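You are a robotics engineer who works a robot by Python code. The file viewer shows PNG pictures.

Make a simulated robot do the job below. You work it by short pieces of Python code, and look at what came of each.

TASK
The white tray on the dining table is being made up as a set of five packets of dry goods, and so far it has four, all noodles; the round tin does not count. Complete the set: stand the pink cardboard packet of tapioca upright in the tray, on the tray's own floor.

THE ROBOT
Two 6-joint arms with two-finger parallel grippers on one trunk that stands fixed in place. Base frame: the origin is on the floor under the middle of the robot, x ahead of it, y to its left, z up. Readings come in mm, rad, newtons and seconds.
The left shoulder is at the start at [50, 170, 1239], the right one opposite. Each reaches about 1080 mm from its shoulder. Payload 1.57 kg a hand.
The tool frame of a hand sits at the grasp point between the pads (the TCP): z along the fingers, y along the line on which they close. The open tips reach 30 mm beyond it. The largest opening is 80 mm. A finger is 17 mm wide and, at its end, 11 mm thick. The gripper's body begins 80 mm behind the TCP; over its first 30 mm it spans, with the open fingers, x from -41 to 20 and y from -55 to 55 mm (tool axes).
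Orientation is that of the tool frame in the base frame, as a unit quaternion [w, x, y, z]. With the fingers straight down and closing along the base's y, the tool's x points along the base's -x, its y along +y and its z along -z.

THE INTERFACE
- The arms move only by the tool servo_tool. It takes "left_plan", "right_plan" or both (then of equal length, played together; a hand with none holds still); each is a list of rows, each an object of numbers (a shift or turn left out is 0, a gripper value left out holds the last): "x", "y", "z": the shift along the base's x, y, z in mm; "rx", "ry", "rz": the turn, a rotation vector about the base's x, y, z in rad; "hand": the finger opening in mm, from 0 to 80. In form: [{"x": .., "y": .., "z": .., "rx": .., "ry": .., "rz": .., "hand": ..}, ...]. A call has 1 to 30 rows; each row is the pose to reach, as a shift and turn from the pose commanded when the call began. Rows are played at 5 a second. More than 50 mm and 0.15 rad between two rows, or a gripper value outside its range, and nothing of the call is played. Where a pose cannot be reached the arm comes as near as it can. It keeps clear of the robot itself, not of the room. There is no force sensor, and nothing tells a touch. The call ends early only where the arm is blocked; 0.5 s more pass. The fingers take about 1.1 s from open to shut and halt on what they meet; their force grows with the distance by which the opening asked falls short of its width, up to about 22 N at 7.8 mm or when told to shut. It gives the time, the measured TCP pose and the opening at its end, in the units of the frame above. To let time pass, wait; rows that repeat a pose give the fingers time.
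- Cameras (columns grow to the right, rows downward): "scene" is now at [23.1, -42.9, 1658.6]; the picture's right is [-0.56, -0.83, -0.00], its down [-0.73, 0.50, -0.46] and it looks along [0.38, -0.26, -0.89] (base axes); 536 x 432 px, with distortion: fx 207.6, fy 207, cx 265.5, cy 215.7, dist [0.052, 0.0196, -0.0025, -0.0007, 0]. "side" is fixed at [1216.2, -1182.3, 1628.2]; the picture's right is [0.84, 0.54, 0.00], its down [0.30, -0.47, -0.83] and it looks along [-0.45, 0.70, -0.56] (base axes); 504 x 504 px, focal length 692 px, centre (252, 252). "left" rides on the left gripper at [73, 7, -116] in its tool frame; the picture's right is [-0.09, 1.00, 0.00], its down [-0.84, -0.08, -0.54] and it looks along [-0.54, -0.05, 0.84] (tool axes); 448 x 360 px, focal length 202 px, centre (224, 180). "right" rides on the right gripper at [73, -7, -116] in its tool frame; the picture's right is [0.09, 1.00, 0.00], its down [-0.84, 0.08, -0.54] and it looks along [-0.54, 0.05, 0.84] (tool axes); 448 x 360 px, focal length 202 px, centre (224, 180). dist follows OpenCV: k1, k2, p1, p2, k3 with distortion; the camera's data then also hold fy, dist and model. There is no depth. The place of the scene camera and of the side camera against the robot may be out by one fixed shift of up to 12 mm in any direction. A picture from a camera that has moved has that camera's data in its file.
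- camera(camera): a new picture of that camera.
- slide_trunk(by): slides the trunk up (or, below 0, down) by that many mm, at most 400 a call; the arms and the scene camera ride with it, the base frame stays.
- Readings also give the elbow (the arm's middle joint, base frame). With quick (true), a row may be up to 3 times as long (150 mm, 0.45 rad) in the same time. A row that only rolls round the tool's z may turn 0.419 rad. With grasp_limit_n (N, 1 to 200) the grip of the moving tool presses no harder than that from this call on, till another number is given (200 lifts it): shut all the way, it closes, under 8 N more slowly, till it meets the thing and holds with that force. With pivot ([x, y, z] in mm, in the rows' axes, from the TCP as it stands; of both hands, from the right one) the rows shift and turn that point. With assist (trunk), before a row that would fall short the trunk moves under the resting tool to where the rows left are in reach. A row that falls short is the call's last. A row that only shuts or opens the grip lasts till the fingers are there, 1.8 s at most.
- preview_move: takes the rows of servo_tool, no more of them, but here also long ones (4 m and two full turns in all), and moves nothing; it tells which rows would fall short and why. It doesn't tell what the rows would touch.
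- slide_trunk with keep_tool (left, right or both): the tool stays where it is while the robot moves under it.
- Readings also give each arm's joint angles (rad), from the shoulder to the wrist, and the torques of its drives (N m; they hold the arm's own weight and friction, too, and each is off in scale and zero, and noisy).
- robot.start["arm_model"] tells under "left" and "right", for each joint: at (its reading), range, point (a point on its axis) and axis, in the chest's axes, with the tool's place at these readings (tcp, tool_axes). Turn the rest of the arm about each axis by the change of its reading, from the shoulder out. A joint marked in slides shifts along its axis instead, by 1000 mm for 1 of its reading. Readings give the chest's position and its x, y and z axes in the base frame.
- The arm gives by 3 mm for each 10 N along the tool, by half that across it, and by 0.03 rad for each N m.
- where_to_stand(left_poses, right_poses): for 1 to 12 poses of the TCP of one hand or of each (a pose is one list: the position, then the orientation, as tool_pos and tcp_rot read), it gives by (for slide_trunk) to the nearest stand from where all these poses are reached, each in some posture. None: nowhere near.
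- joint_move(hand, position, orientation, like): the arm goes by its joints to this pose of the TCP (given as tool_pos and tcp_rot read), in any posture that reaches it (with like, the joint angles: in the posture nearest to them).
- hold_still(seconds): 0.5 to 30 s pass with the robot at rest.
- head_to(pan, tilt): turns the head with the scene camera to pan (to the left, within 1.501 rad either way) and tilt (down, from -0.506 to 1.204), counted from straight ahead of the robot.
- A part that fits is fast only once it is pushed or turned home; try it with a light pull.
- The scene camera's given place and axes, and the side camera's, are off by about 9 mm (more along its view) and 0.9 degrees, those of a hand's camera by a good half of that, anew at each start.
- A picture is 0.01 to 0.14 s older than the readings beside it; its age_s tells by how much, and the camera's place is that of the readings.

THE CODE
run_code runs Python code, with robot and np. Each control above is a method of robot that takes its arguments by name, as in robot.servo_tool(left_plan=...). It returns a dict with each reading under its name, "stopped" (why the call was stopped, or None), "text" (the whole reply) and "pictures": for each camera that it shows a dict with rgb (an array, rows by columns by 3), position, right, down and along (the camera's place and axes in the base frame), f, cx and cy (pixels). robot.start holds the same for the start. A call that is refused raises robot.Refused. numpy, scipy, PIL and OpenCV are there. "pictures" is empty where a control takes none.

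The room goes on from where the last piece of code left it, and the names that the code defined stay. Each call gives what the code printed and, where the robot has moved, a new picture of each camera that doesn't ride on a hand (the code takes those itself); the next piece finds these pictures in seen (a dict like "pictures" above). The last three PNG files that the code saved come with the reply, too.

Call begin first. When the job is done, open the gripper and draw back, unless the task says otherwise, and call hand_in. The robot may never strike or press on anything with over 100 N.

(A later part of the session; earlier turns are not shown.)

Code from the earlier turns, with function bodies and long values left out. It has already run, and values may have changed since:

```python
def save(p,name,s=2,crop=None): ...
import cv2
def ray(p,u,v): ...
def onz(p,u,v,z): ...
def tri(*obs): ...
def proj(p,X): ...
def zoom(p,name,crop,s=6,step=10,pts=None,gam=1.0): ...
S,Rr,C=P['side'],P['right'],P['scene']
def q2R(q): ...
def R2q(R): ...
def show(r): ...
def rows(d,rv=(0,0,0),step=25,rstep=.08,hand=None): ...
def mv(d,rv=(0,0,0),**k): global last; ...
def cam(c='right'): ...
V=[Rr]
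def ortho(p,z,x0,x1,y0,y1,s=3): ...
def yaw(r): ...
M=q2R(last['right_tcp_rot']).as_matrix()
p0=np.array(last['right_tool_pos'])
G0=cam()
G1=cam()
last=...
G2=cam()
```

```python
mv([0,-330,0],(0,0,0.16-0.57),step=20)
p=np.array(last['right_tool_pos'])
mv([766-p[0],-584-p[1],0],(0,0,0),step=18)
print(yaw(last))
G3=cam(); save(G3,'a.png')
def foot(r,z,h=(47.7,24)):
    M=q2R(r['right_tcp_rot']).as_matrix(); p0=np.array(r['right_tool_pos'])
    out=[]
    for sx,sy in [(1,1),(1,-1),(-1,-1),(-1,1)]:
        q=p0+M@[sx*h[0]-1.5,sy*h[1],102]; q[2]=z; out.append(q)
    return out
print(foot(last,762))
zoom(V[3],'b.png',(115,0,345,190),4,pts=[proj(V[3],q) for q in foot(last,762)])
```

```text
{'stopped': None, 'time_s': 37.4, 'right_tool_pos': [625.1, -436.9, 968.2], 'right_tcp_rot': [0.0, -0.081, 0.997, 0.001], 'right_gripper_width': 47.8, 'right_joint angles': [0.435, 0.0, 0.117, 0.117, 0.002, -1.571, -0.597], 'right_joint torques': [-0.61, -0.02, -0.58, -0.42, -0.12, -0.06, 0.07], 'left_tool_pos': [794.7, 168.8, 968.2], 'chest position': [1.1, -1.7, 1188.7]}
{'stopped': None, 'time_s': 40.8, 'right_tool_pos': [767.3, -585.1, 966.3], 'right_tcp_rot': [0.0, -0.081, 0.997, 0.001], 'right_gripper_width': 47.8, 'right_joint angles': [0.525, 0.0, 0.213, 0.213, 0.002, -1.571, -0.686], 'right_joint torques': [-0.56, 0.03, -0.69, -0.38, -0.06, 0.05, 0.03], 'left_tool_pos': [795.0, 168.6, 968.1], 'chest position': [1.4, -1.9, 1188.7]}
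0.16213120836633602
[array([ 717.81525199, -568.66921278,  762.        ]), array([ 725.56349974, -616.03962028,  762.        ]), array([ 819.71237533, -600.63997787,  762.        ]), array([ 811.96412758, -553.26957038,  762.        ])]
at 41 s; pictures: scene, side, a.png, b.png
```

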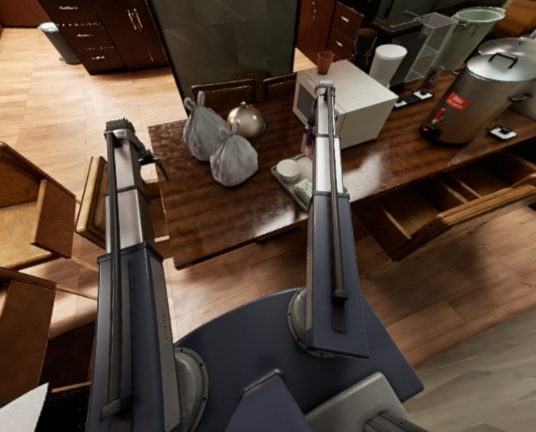

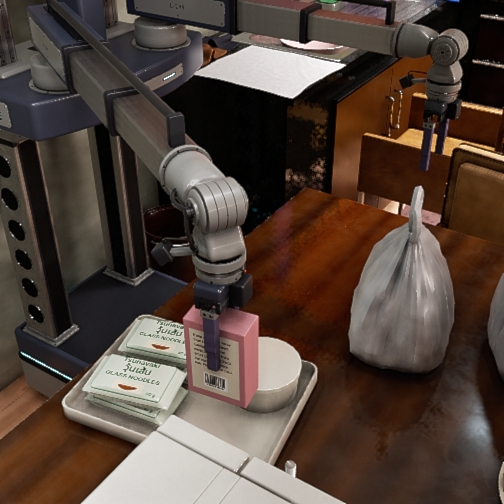

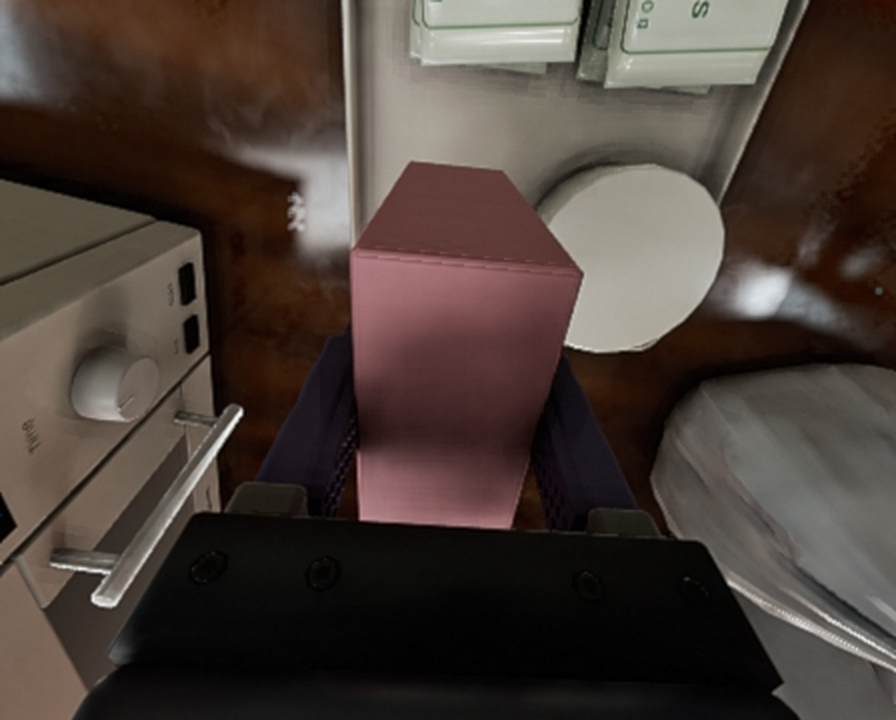

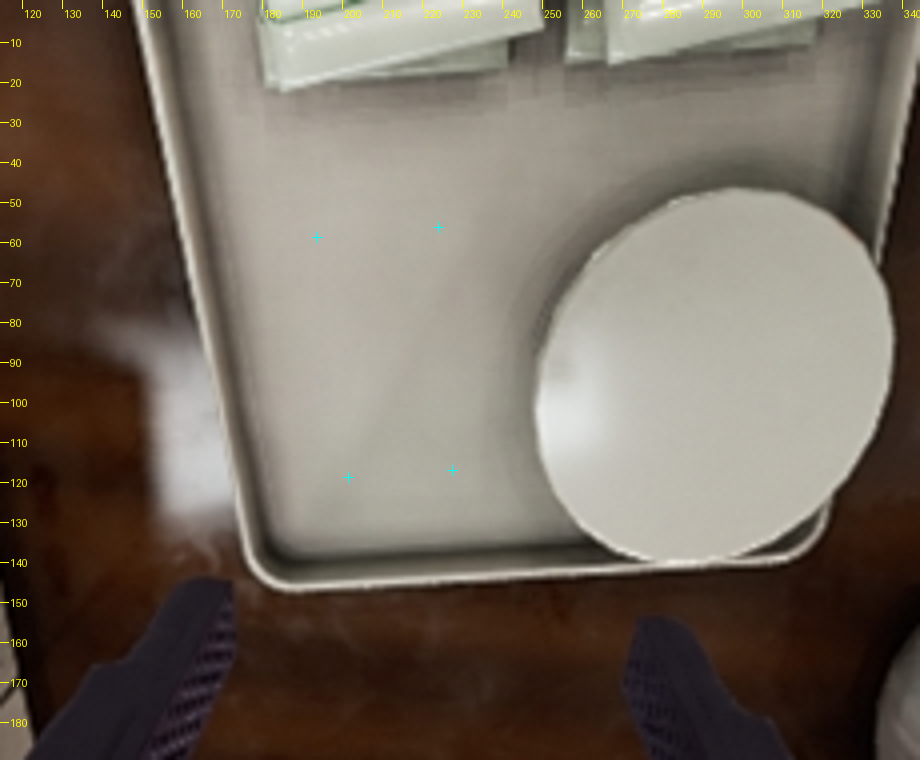

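```python
last=robot.slide_trunk(by=-55); show(last)
last=robot.slide_trunk(by=-32); show(last)
G4=cam(); save(G4,'a.png')
S4=cam('side'); zoom(S4,'b.png',(140,300,320,480),5)
```

```text
{'stopped': None, 'time_s': 42.1, 'right_tool_pos': [766.7, -583.8, 913.0], 'right_tcp_rot': [0.0, -0.081, 0.997, 0.001], 'right_gripper_width': 47.8, 'right_joint angles': [0.524, 0.0, 0.213, 0.213, 0.002, -1.569, -0.686], 'right_joint torques': [-0.42, -0.02, -0.17, -0.16, -0.01, 0.02, 0.01], 'left_tool_pos': [794.0, 168.1, 913.9], 'chest position': [1.6, -1.5, 1134.7]}
{'stopped': None, 'time_s': 43.1, 'right_tool_pos': [767.2, -584.2, 880.0], 'right_tcp_rot': [0.0, -0.081, 0.997, 0.001], 'right_gripper_width': 47.8, 'right_joint angles': [0.524, 0.0, 0.213, 0.213, 0.002, -1.569, -0.686], 'right_joint torques': [0.0, -0.01, -0.24, -0.05, -0.02, 0.01, 0.0], 'left_tool_pos': [793.7, 170.0, 881.7], 'chest position': [0.8, -0.4, 1102.8]}
at 43 s; pictures: scene, side, a.png, b.png
```

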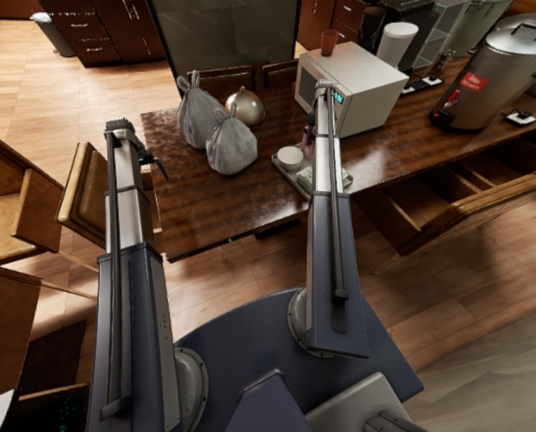

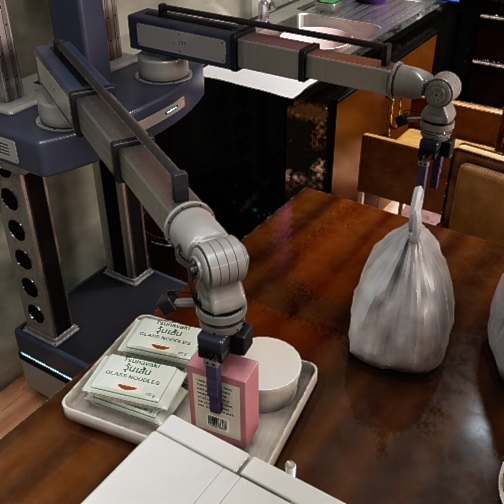

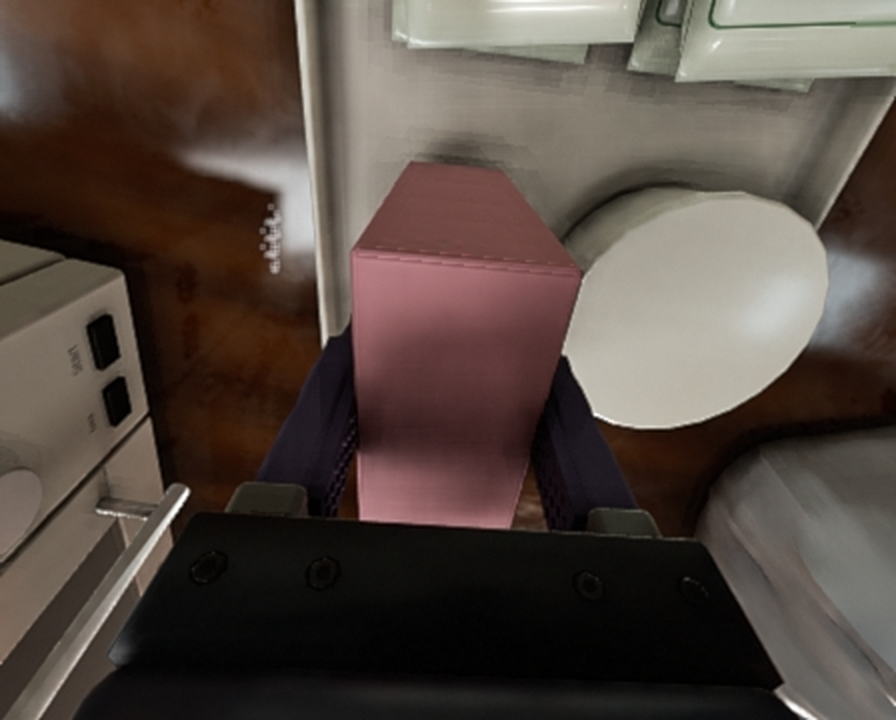

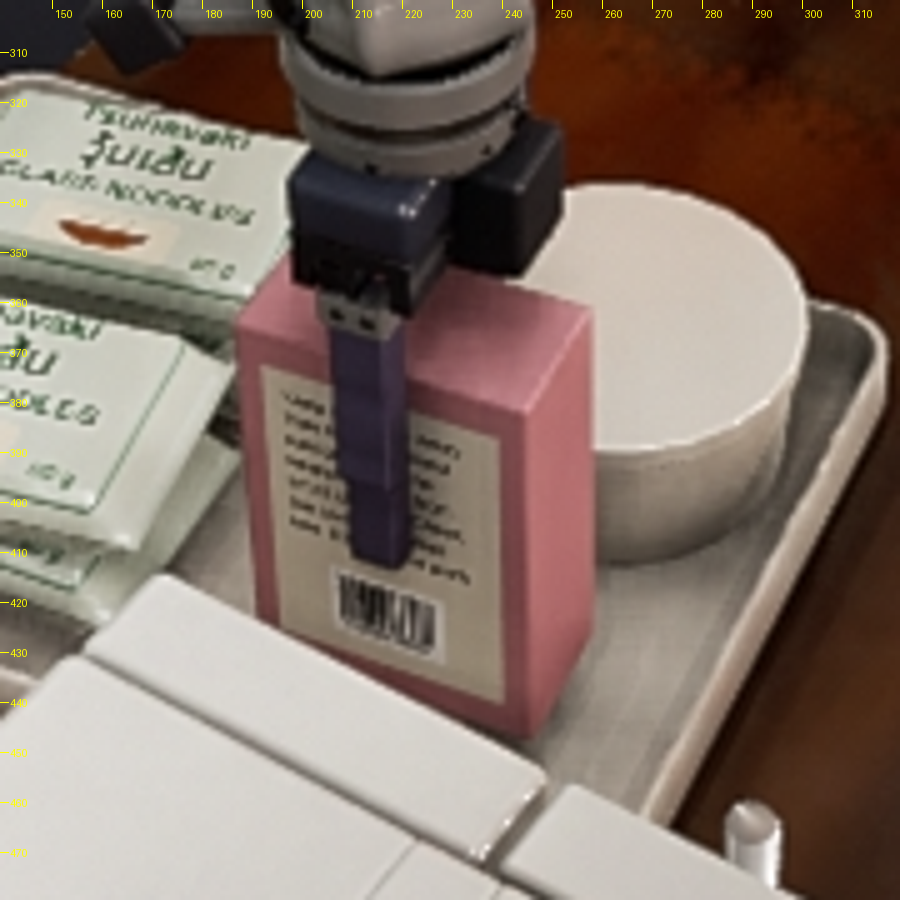

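```python
def gray(p): return cv2.cvtColor(p['rgb'],cv2.COLOR_RGB2GRAY).astype('f4')
def track(p0,p1,box,guess=(0,0)):
    x0,y0,x1,y1=box; t=gray(p0)[y0:y1,x0:x1]
    W=np.array([[1,0,x0+guess[0]],[0,1,y0+guess[1]]],'f4')
    try:
        cc,W=cv2.findTransformECC(t,gray(p1),W,cv2.MOTION_TRANSLATION,(3,100,1e-5),None,3)
    except Exception as e: return None
    return round(float(W[0,2]-x0),2),round(float(W[1,2]-y0),2),round(cc,3)
g=(0,0)
def stepdown(dz):
    global last,g,Sx,Gx
    last=robot.slide_trunk(by=dz)
    Sx=cam('side'); Gx=cam()
    t=track(S4,Sx,(225,375,252,405),(g[0],g[1]-dz*.4)); g=t[:2]
    print(dz,last['stopped'],'tcp',last['right_tool_pos'],'chest',last['chest position'][2],'side',t,'hand',track(G4,Gx,(172,112,200,140)),track(G4,Gx,(265,120,286,145)),'tq',last['right_joint torques'])
for dz in (-6,-5,-3): stepdown(dz)
zoom(Sx,'b.png',(140,300,320,480),5); save(Gx,'a.png')
```

```text
-6 None tcp [766.2, -583.4, 874.4] chest 1096.0 side (-0.09, 3.11, 0.995) hand (-0.08, 0.12, 0.998) (0.92, 0.43, 0.953) tq [0.23, -0.01, -0.41, -0.23, -0.02, 0.0, 0.0]
-5 None tcp [766.7, -584.7, 868.7] chest 1090.8 side (0.05, 6.15, 0.994) hand (-0.19, 0.18, 0.994) (-3.09, -0.23, 0.909) tq [0.24, -0.01, -0.28, -0.24, -0.04, -0.01, 0.0]
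-3 None tcp [765.2, -584.4, 865.9] chest 1087.6 side (-0.06, 7.17, 0.994) hand (-0.16, 0.14, 0.982) (-3.09, -0.16, 0.911) tq [0.29, 0.02, -0.35, -0.23, 0.06, 0.04, -0.06]
at 45 s; pictures: scene, side, b.png, a.png
```

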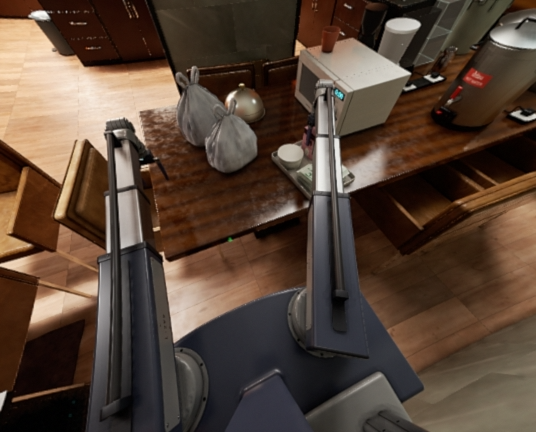

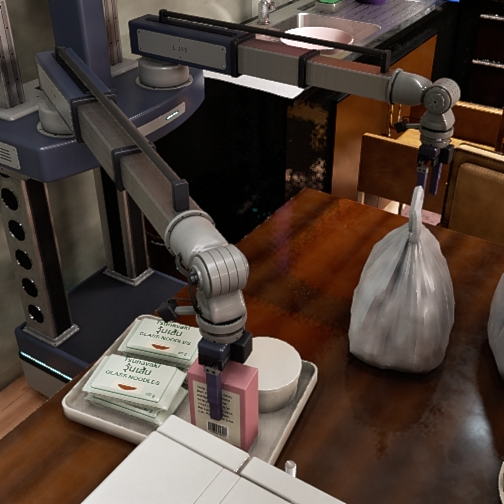

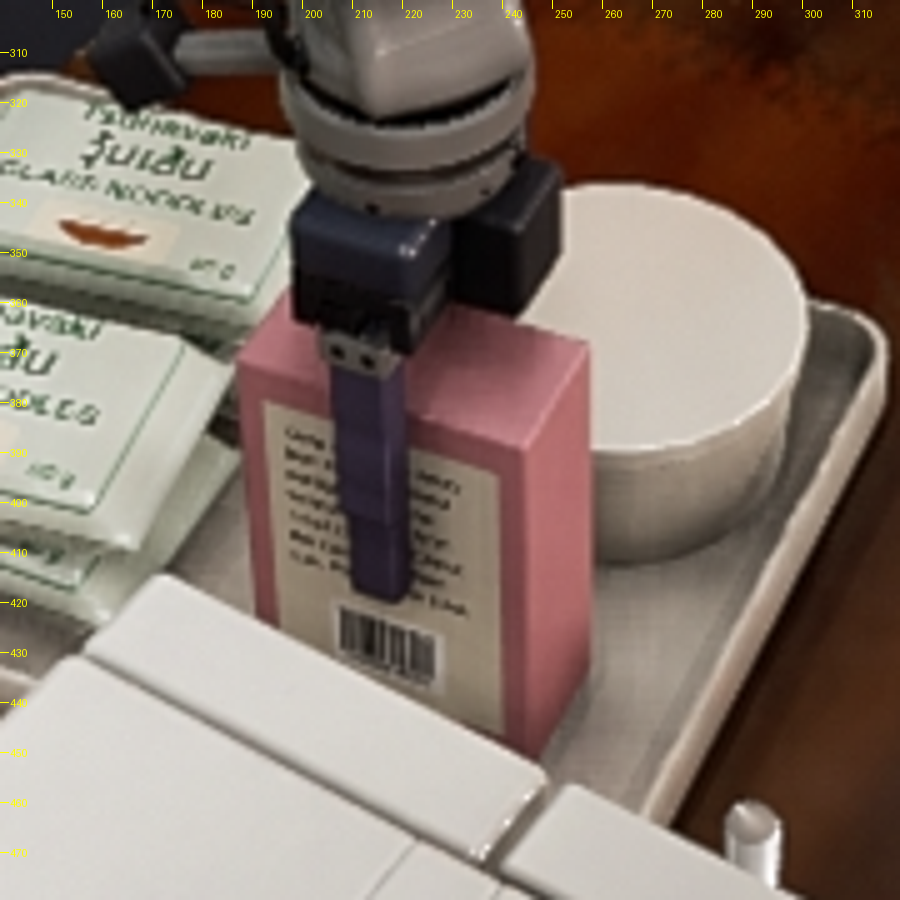

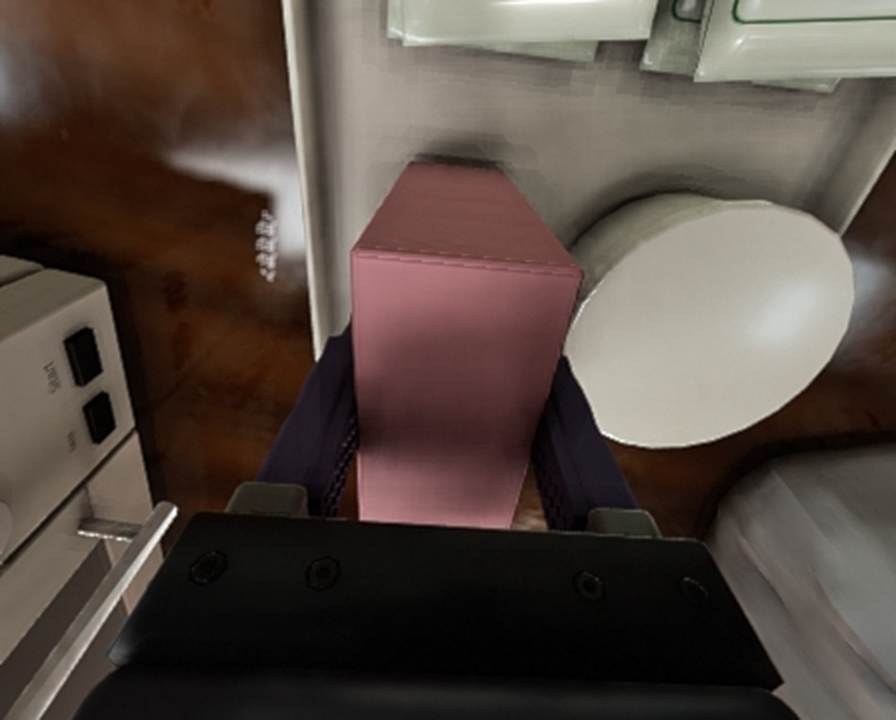

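```python
stepdown(-2)
print('finger',track(S4,Sx,(200,335,226,368),(0,8)))
zoom(Sx,'b.png',(140,300,320,480),5); save(Gx,'a.png')
```

```text
-2 None tcp [767.2, -583.3, 865.4] chest 1087.0 side (0.23, 7.65, 0.991) hand (-0.15, 0.2, 0.976) (-3.37, -0.28, 0.91) tq [-0.28, 0.0, 0.15, 0.18, -0.03, -0.03, 0.01]
finger (0.5, 8.24, 0.984)
at 46 s; pictures: scene, side, b.png, a.png
```

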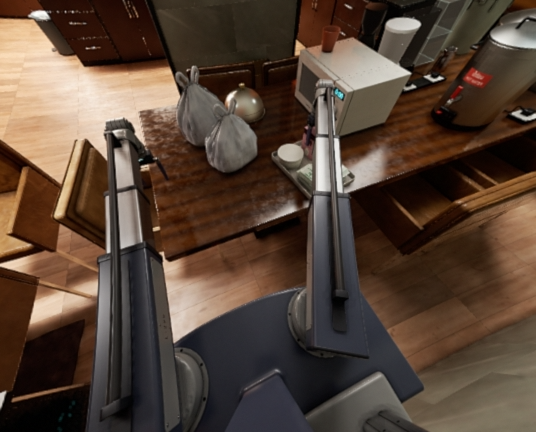

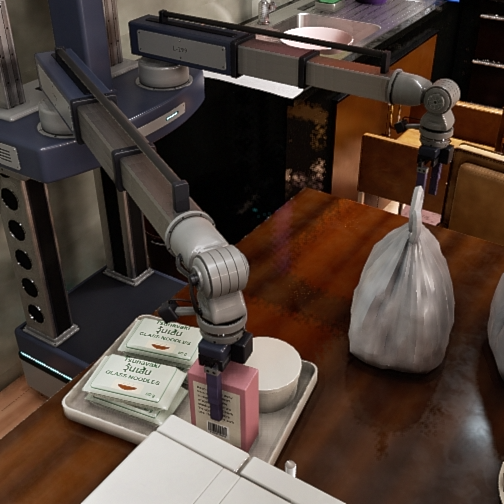

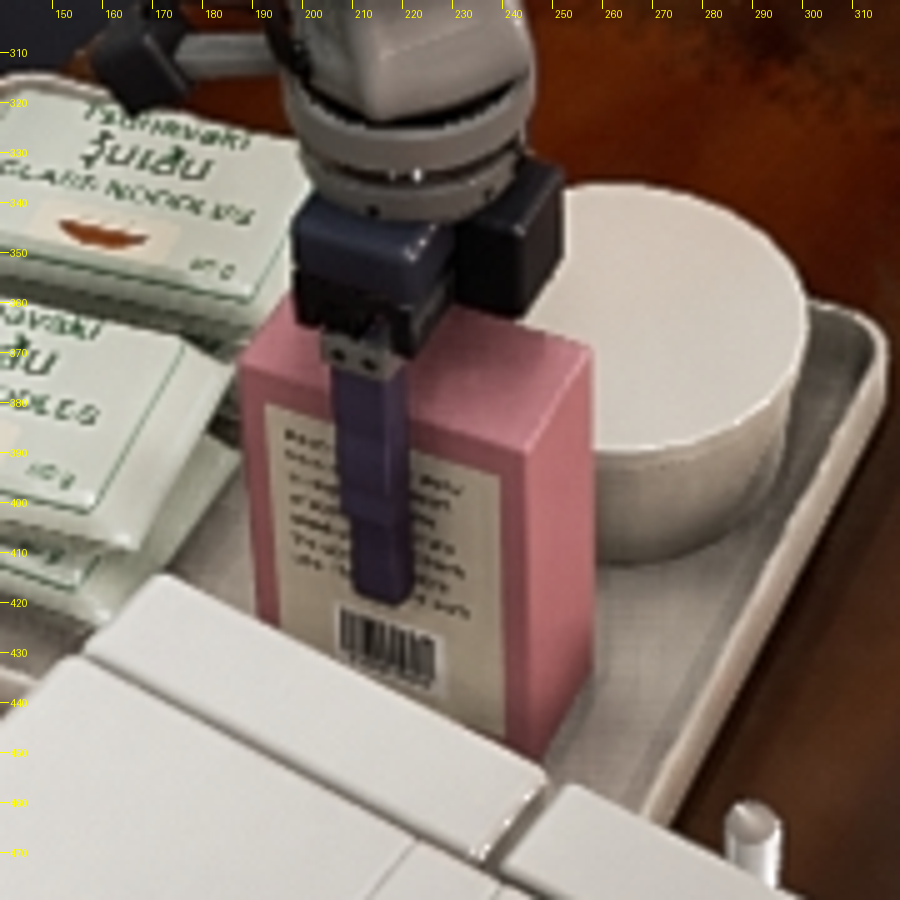

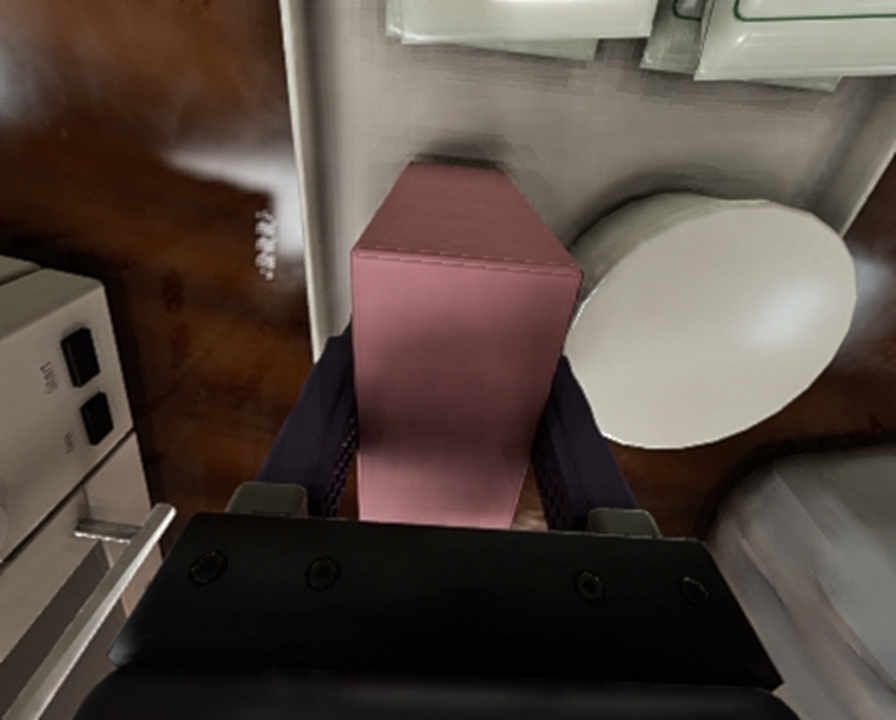

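```python
stepdown(-3)
print('finger',track(S4,Sx,(200,335,226,368),(0,9)), last['right_tcp_rot'], last['left_tool_pos'])
zoom(Sx,'b.png',(140,300,320,480),5); save(Gx,'a.png')
```

```text
-3 None tcp [766.5, -584.3, 862.7] chest 1084.2 side (0.18, 8.95, 0.99) hand (-0.18, 0.26, 0.967) (-3.09, -0.21, 0.905) tq [0.36, -0.02, 0.3, -0.08, 0.02, -0.01, 0.01]
finger (0.53, 9.58, 0.987) [0.0, -0.081, 0.997, 0.0] [792.9, 169.8, 863.6]
at 47 s; pictures: scene, side, b.png, a.png
```

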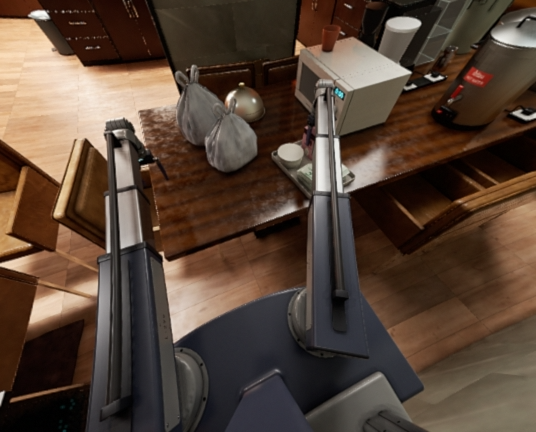

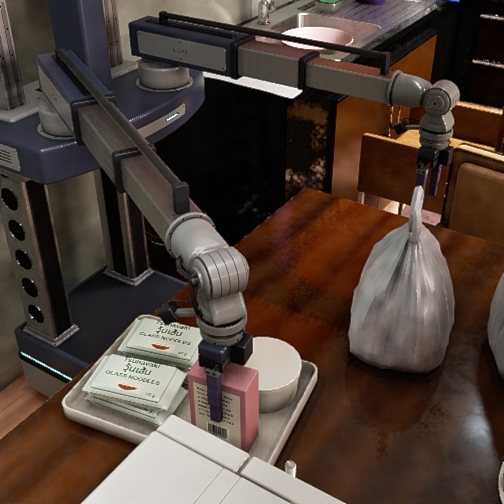

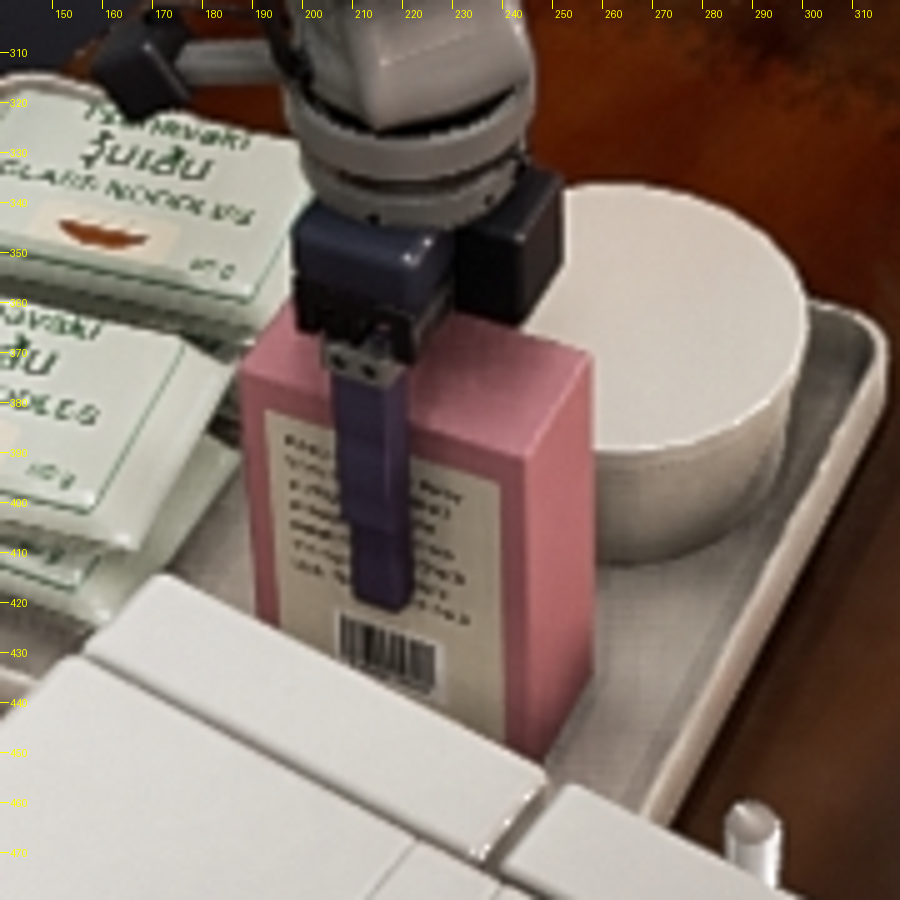

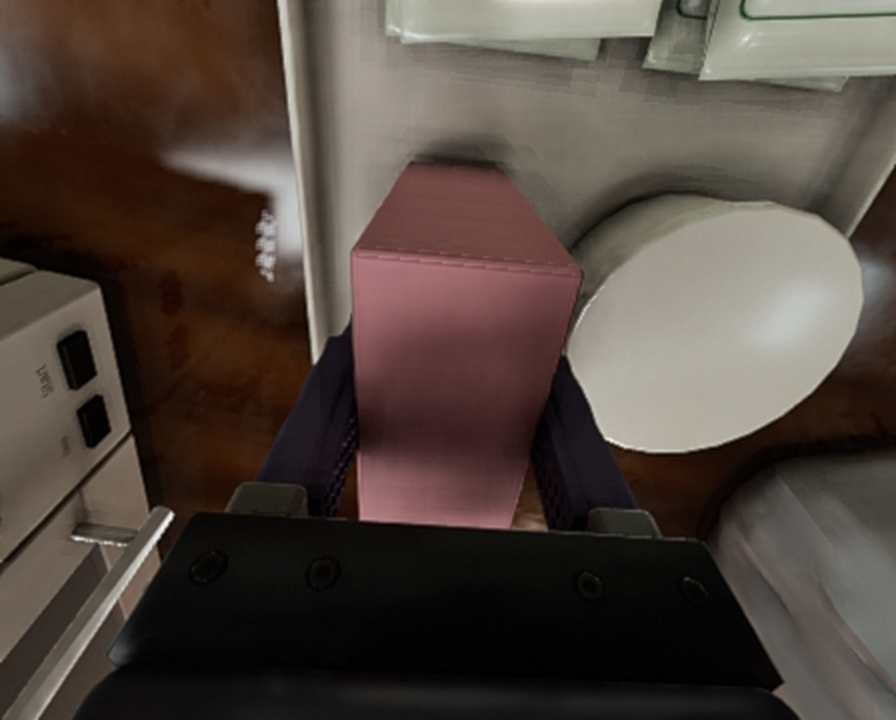

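```python
stepdown(-2.5)
print('finger',track(S4,Sx,(200,335,226,368),(0,10)), last['right_tcp_rot'], last['left_tool_pos'])
zoom(Sx,'b.png',(140,300,320,480),5); save(Gx,'a.png')
```

```text
-2.5 None tcp [766.5, -584.2, 862.7] chest 1081.4 side (0.19, 8.95, 0.991) hand (-0.16, 0.24, 0.971) (-2.97, -0.2, 0.905) tq [0.6, 0.01, -2.69, -2.19, 0.07, -0.34, -0.02]
finger (0.58, 9.59, 0.988) [0.0, -0.081, 0.997, 0.0] [792.8, 170.7, 863.0]
at 47 s; pictures: scene, side, b.png, a.png
```

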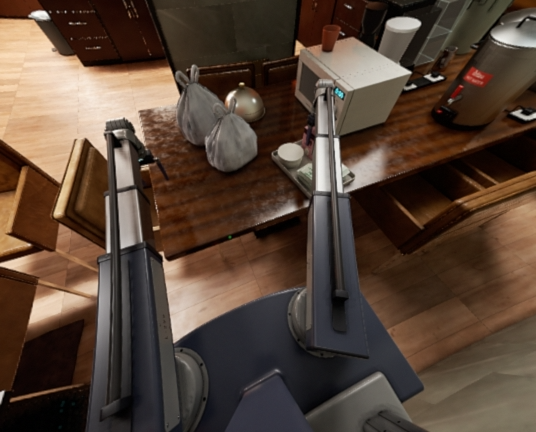

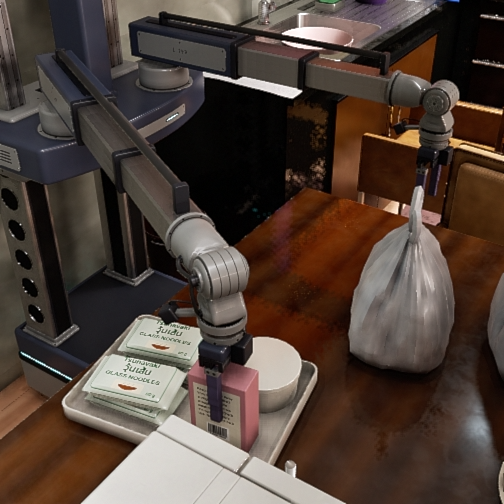

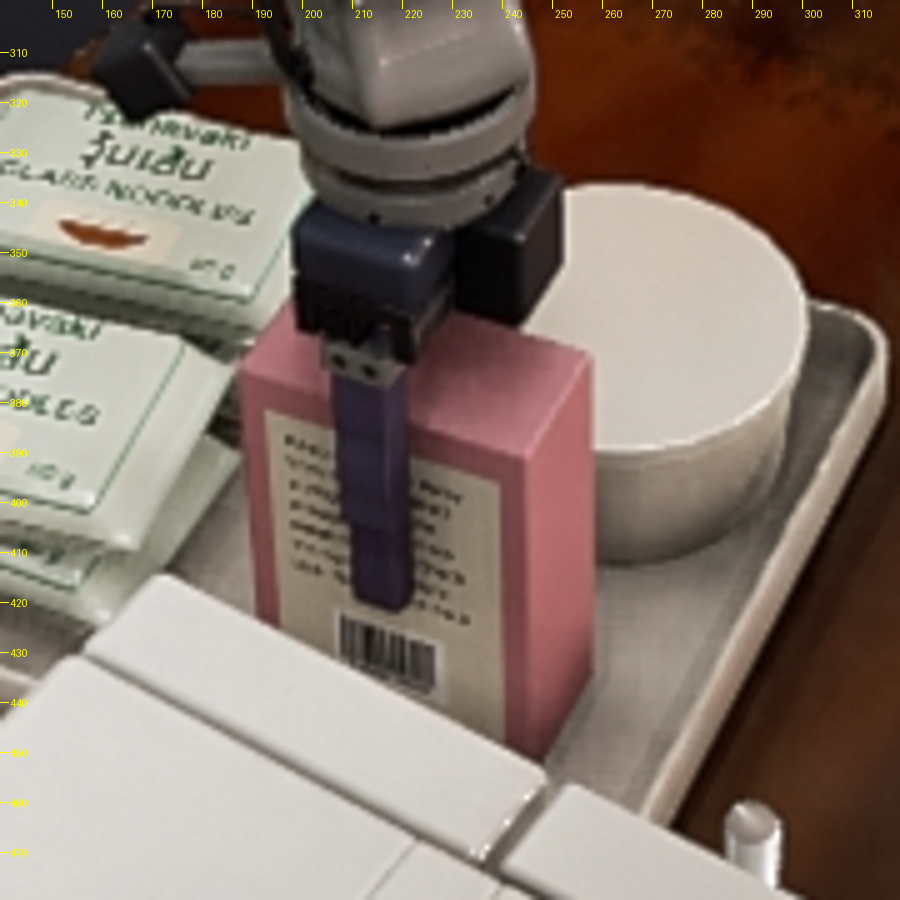

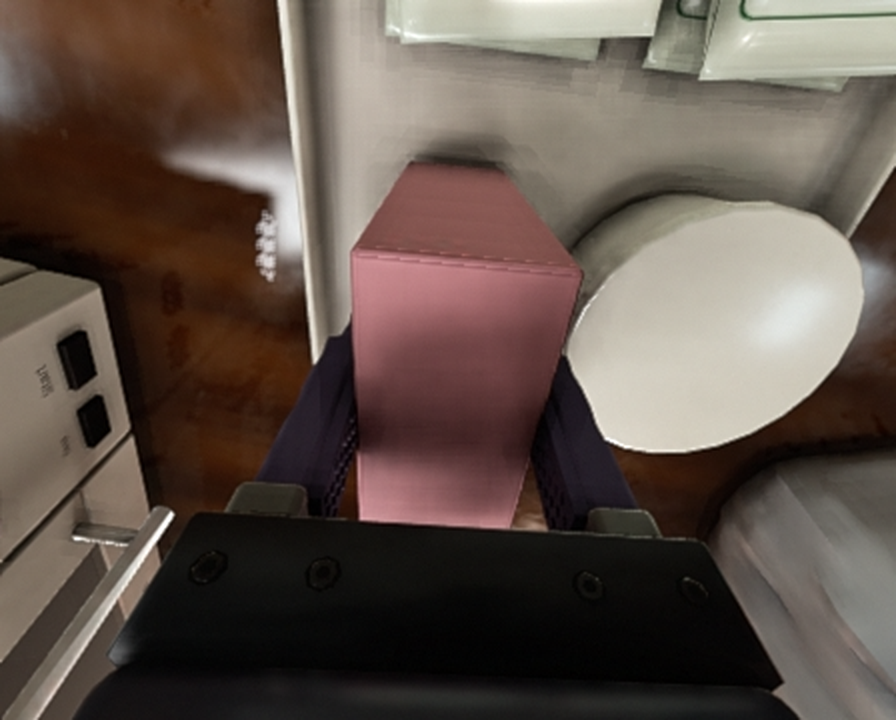

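```python
last=robot.servo_tool(right_plan=[dict(hand=h) for h in (48,52,56,62,70,78,80,80)]); show(last)
G5=cam(); save(G5,'a.png')
S5=cam('side'); zoom(S5,'b.png',(140,300,320,480),5)
print(track(S4,S5,(225,375,252,405),g))
```

```text
{'stopped': None, 'time_s': 50.3, 'right_tool_pos': [765.3, -582.5, 859.8], 'right_tcp_rot': [-0.001, -0.081, 0.997, 0.001], 'right_gripper_width': 77.9, 'right_joint angles': [0.524, 0.0, 0.213, 0.213, 0.0, -1.573, -0.686], 'right_joint torques': [-0.29, -0.01, 0.11, -0.17, -0.04, 0.02, 0.06], 'left_tool_pos': [793.4, 170.6, 860.0], 'chest position': [0.4, -2.0, 1081.2]}
(0.05, 8.92, 0.972)
at 50 s; pictures: scene, side, a.png, b.png
```

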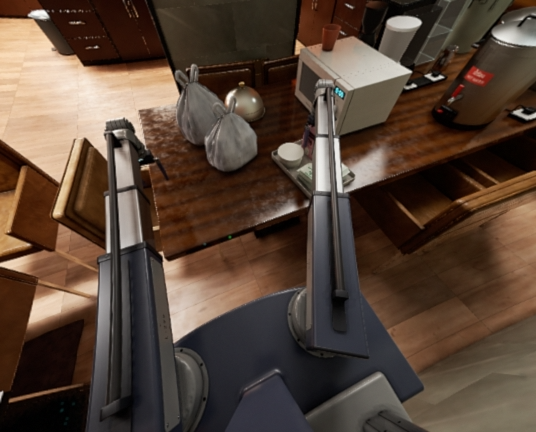

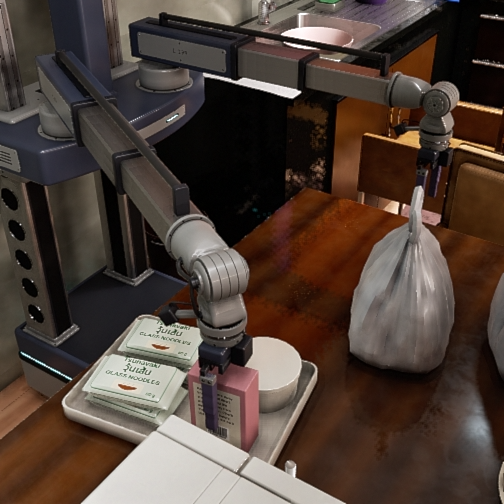

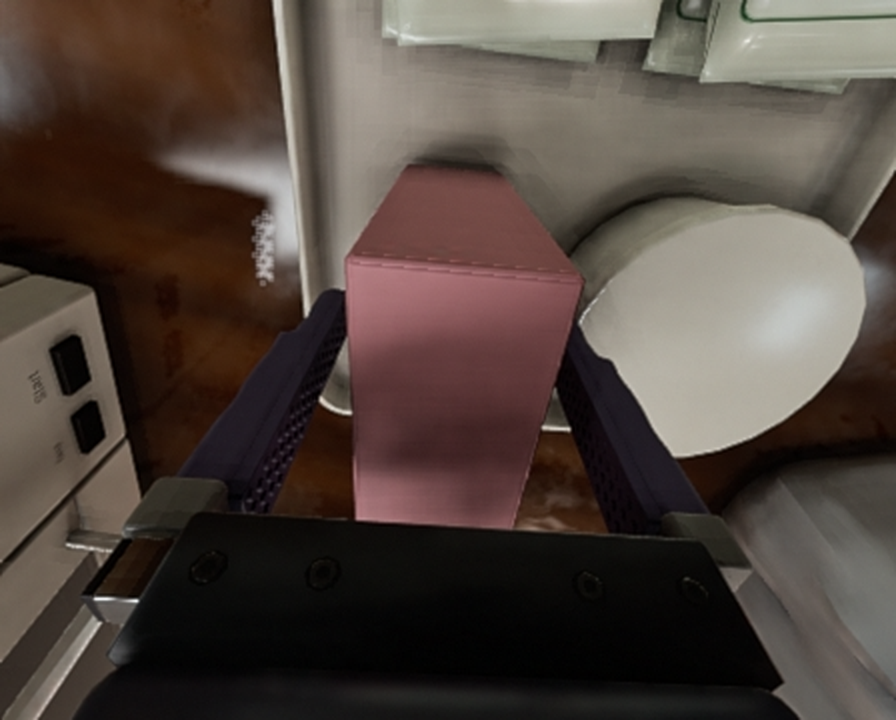

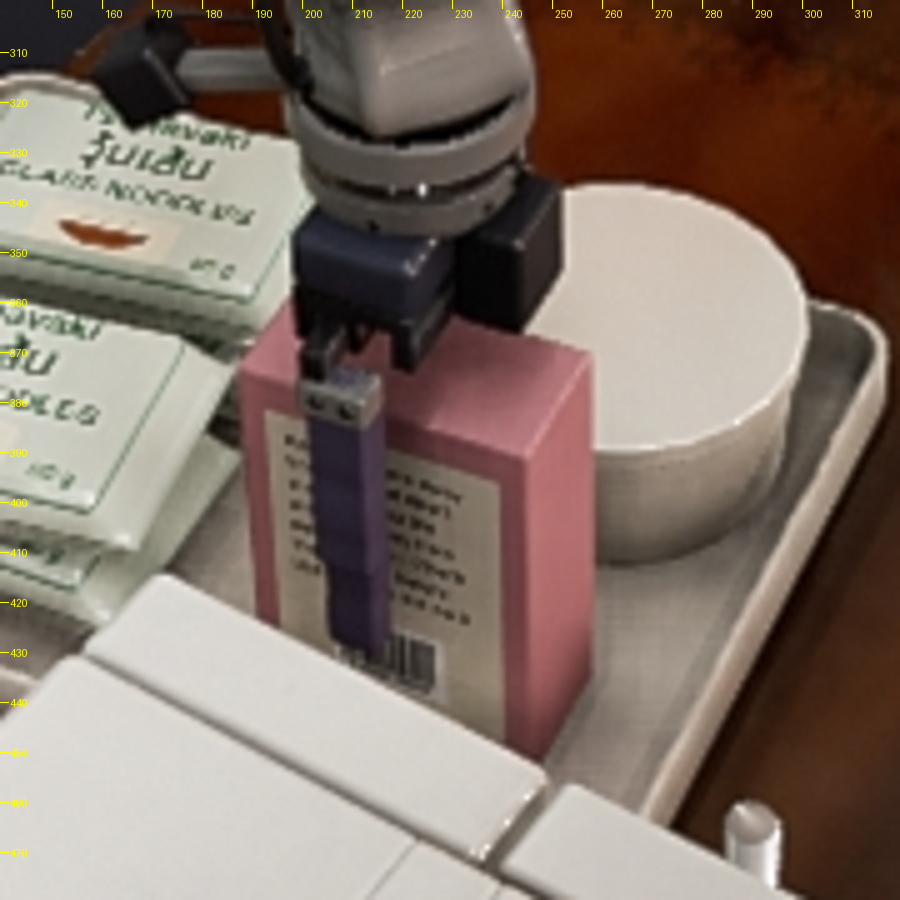

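```python
last=robot.slide_trunk(by=158); show(last)
F1=cam(); save(F1,'a.png')
if last['right_tool_pos'][2]>990:
    mv([-250,270,0],step=25)
robot.hold_still(seconds=2)
S6=cam('side'); zoom(S6,'b.png',(50,300,330,490),4)
print('packet',track(S4,S6,(225,375,252,405),g))
for n,b in {'tin':(262,338,300,410),'noodles':(85,355,160,410),'bag':(355,200,450,370),'tray':(295,352,322,390)}.items(): print(n,track(S,S6,b))
C6=cam('scene'); zoom(C6,'c.png',(170,40,400,230),4,step=20)
```

```text
{'stopped': None, 'time_s': 52.6, 'right_tool_pos': [766.2, -583.7, 1016.7], 'right_tcp_rot': [-0.001, -0.081, 0.997, 0.001], 'right_gripper_width': 77.9, 'right_joint angles': [0.524, 0.0, 0.213, 0.213, 0.0, -1.573, -0.686], 'right_joint torques': [0.04, -0.04, -0.13, -0.06, -0.03, -0.02, 0.0], 'left_tool_pos': [794.5, 169.6, 1016.7], 'chest position': [2.3, -0.9, 1237.3]}
{'stopped': None, 'time_s': 57.4, 'right_tool_pos': [517.0, -312.6, 1018.0], 'right_tcp_rot': [-0.001, -0.081, 0.997, 0.001], 'right_gripper_width': 77.9, 'right_joint angles': [0.298, 0.0, 0.044, 0.044, 0.0, -1.574, -0.459], 'right_joint torques': [0.52, -0.03, 0.11, 0.12, 0.01, -0.02, -0.01], 'left_tool_pos': [794.0, 171.0, 1017.9], 'chest position': [-0.6, -0.8, 1238.5]}
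packet (0.05, 9.08, 0.771)
tin (-0.03, -0.08, 0.991)
noodles (0.03, 0.01, 0.998)
bag (0.02, 0.04, 0.999)
tray (-0.0, -0.01, 1.0)
at 59 s; pictures: scene, side, a.png, b.png, c.png
```

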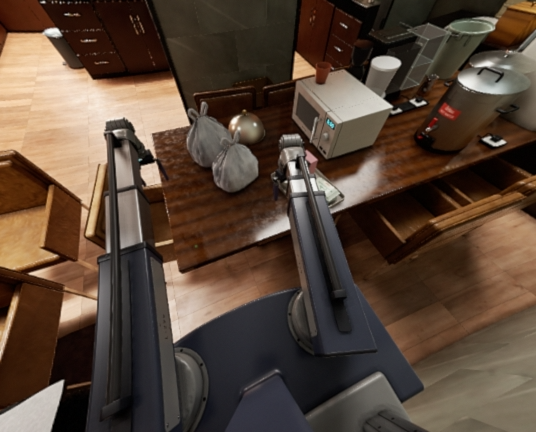

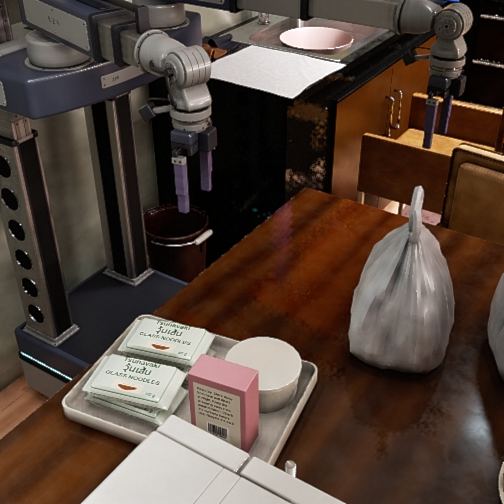

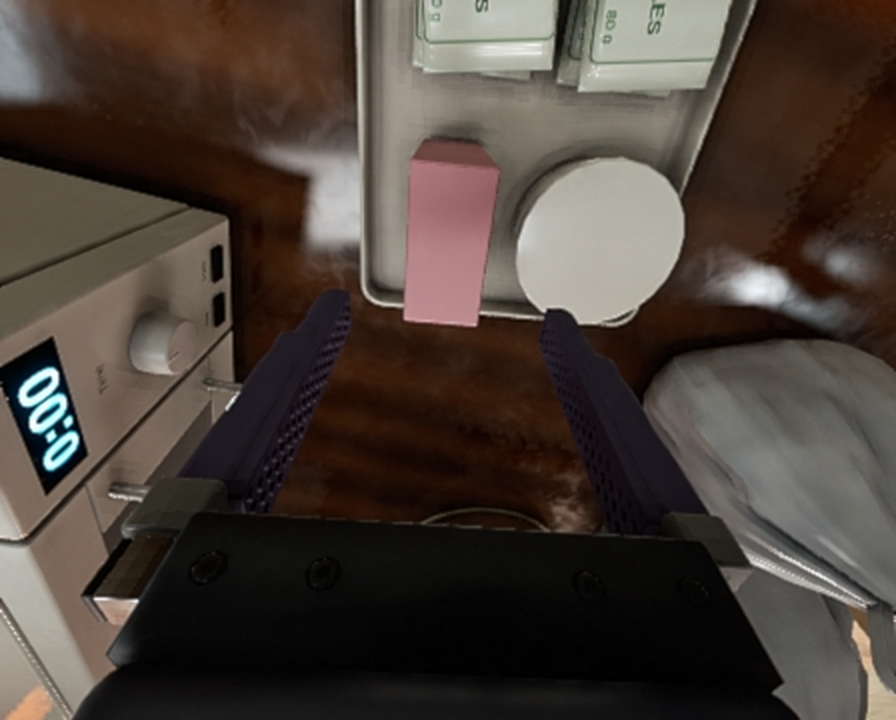

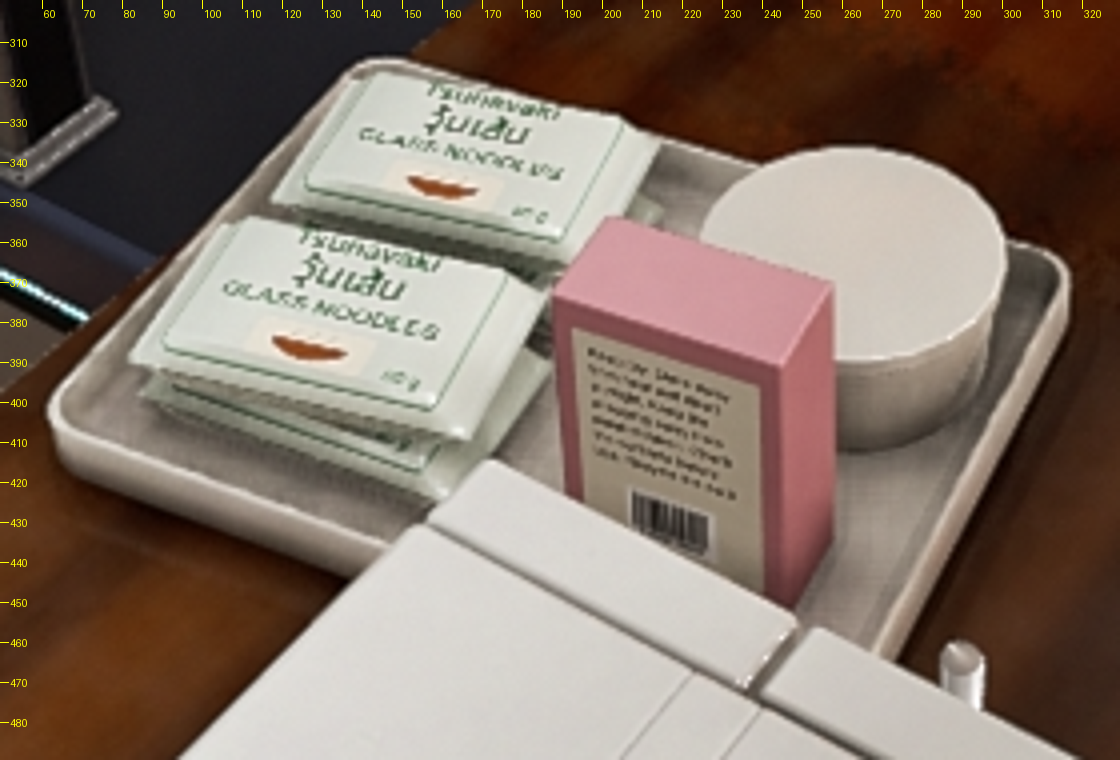

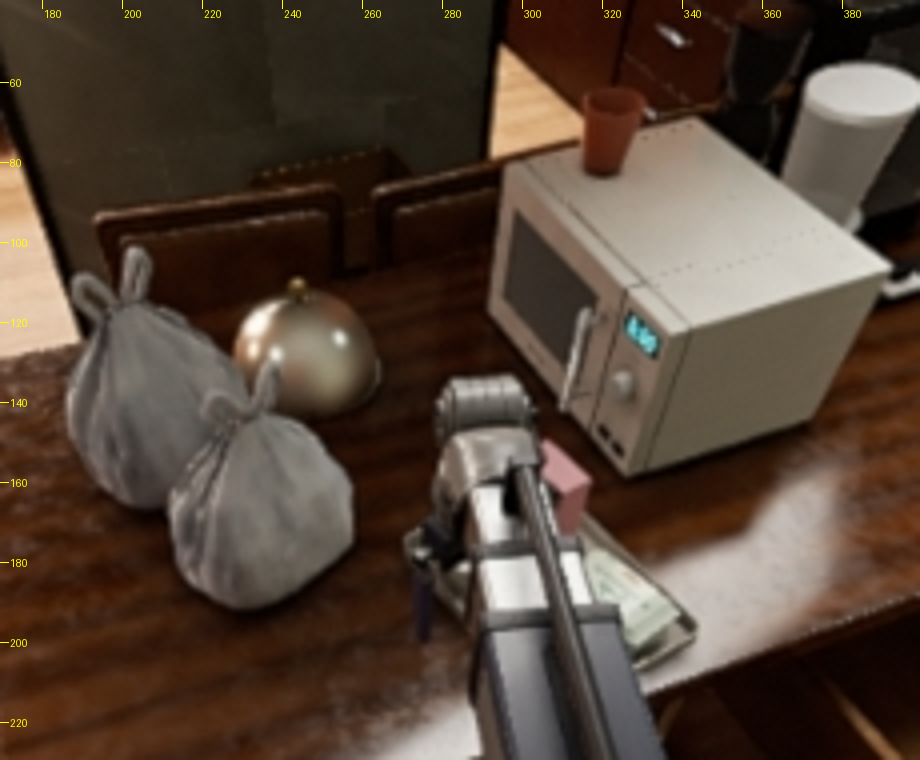

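Request:
hand_in()

```text
Handed in.
```

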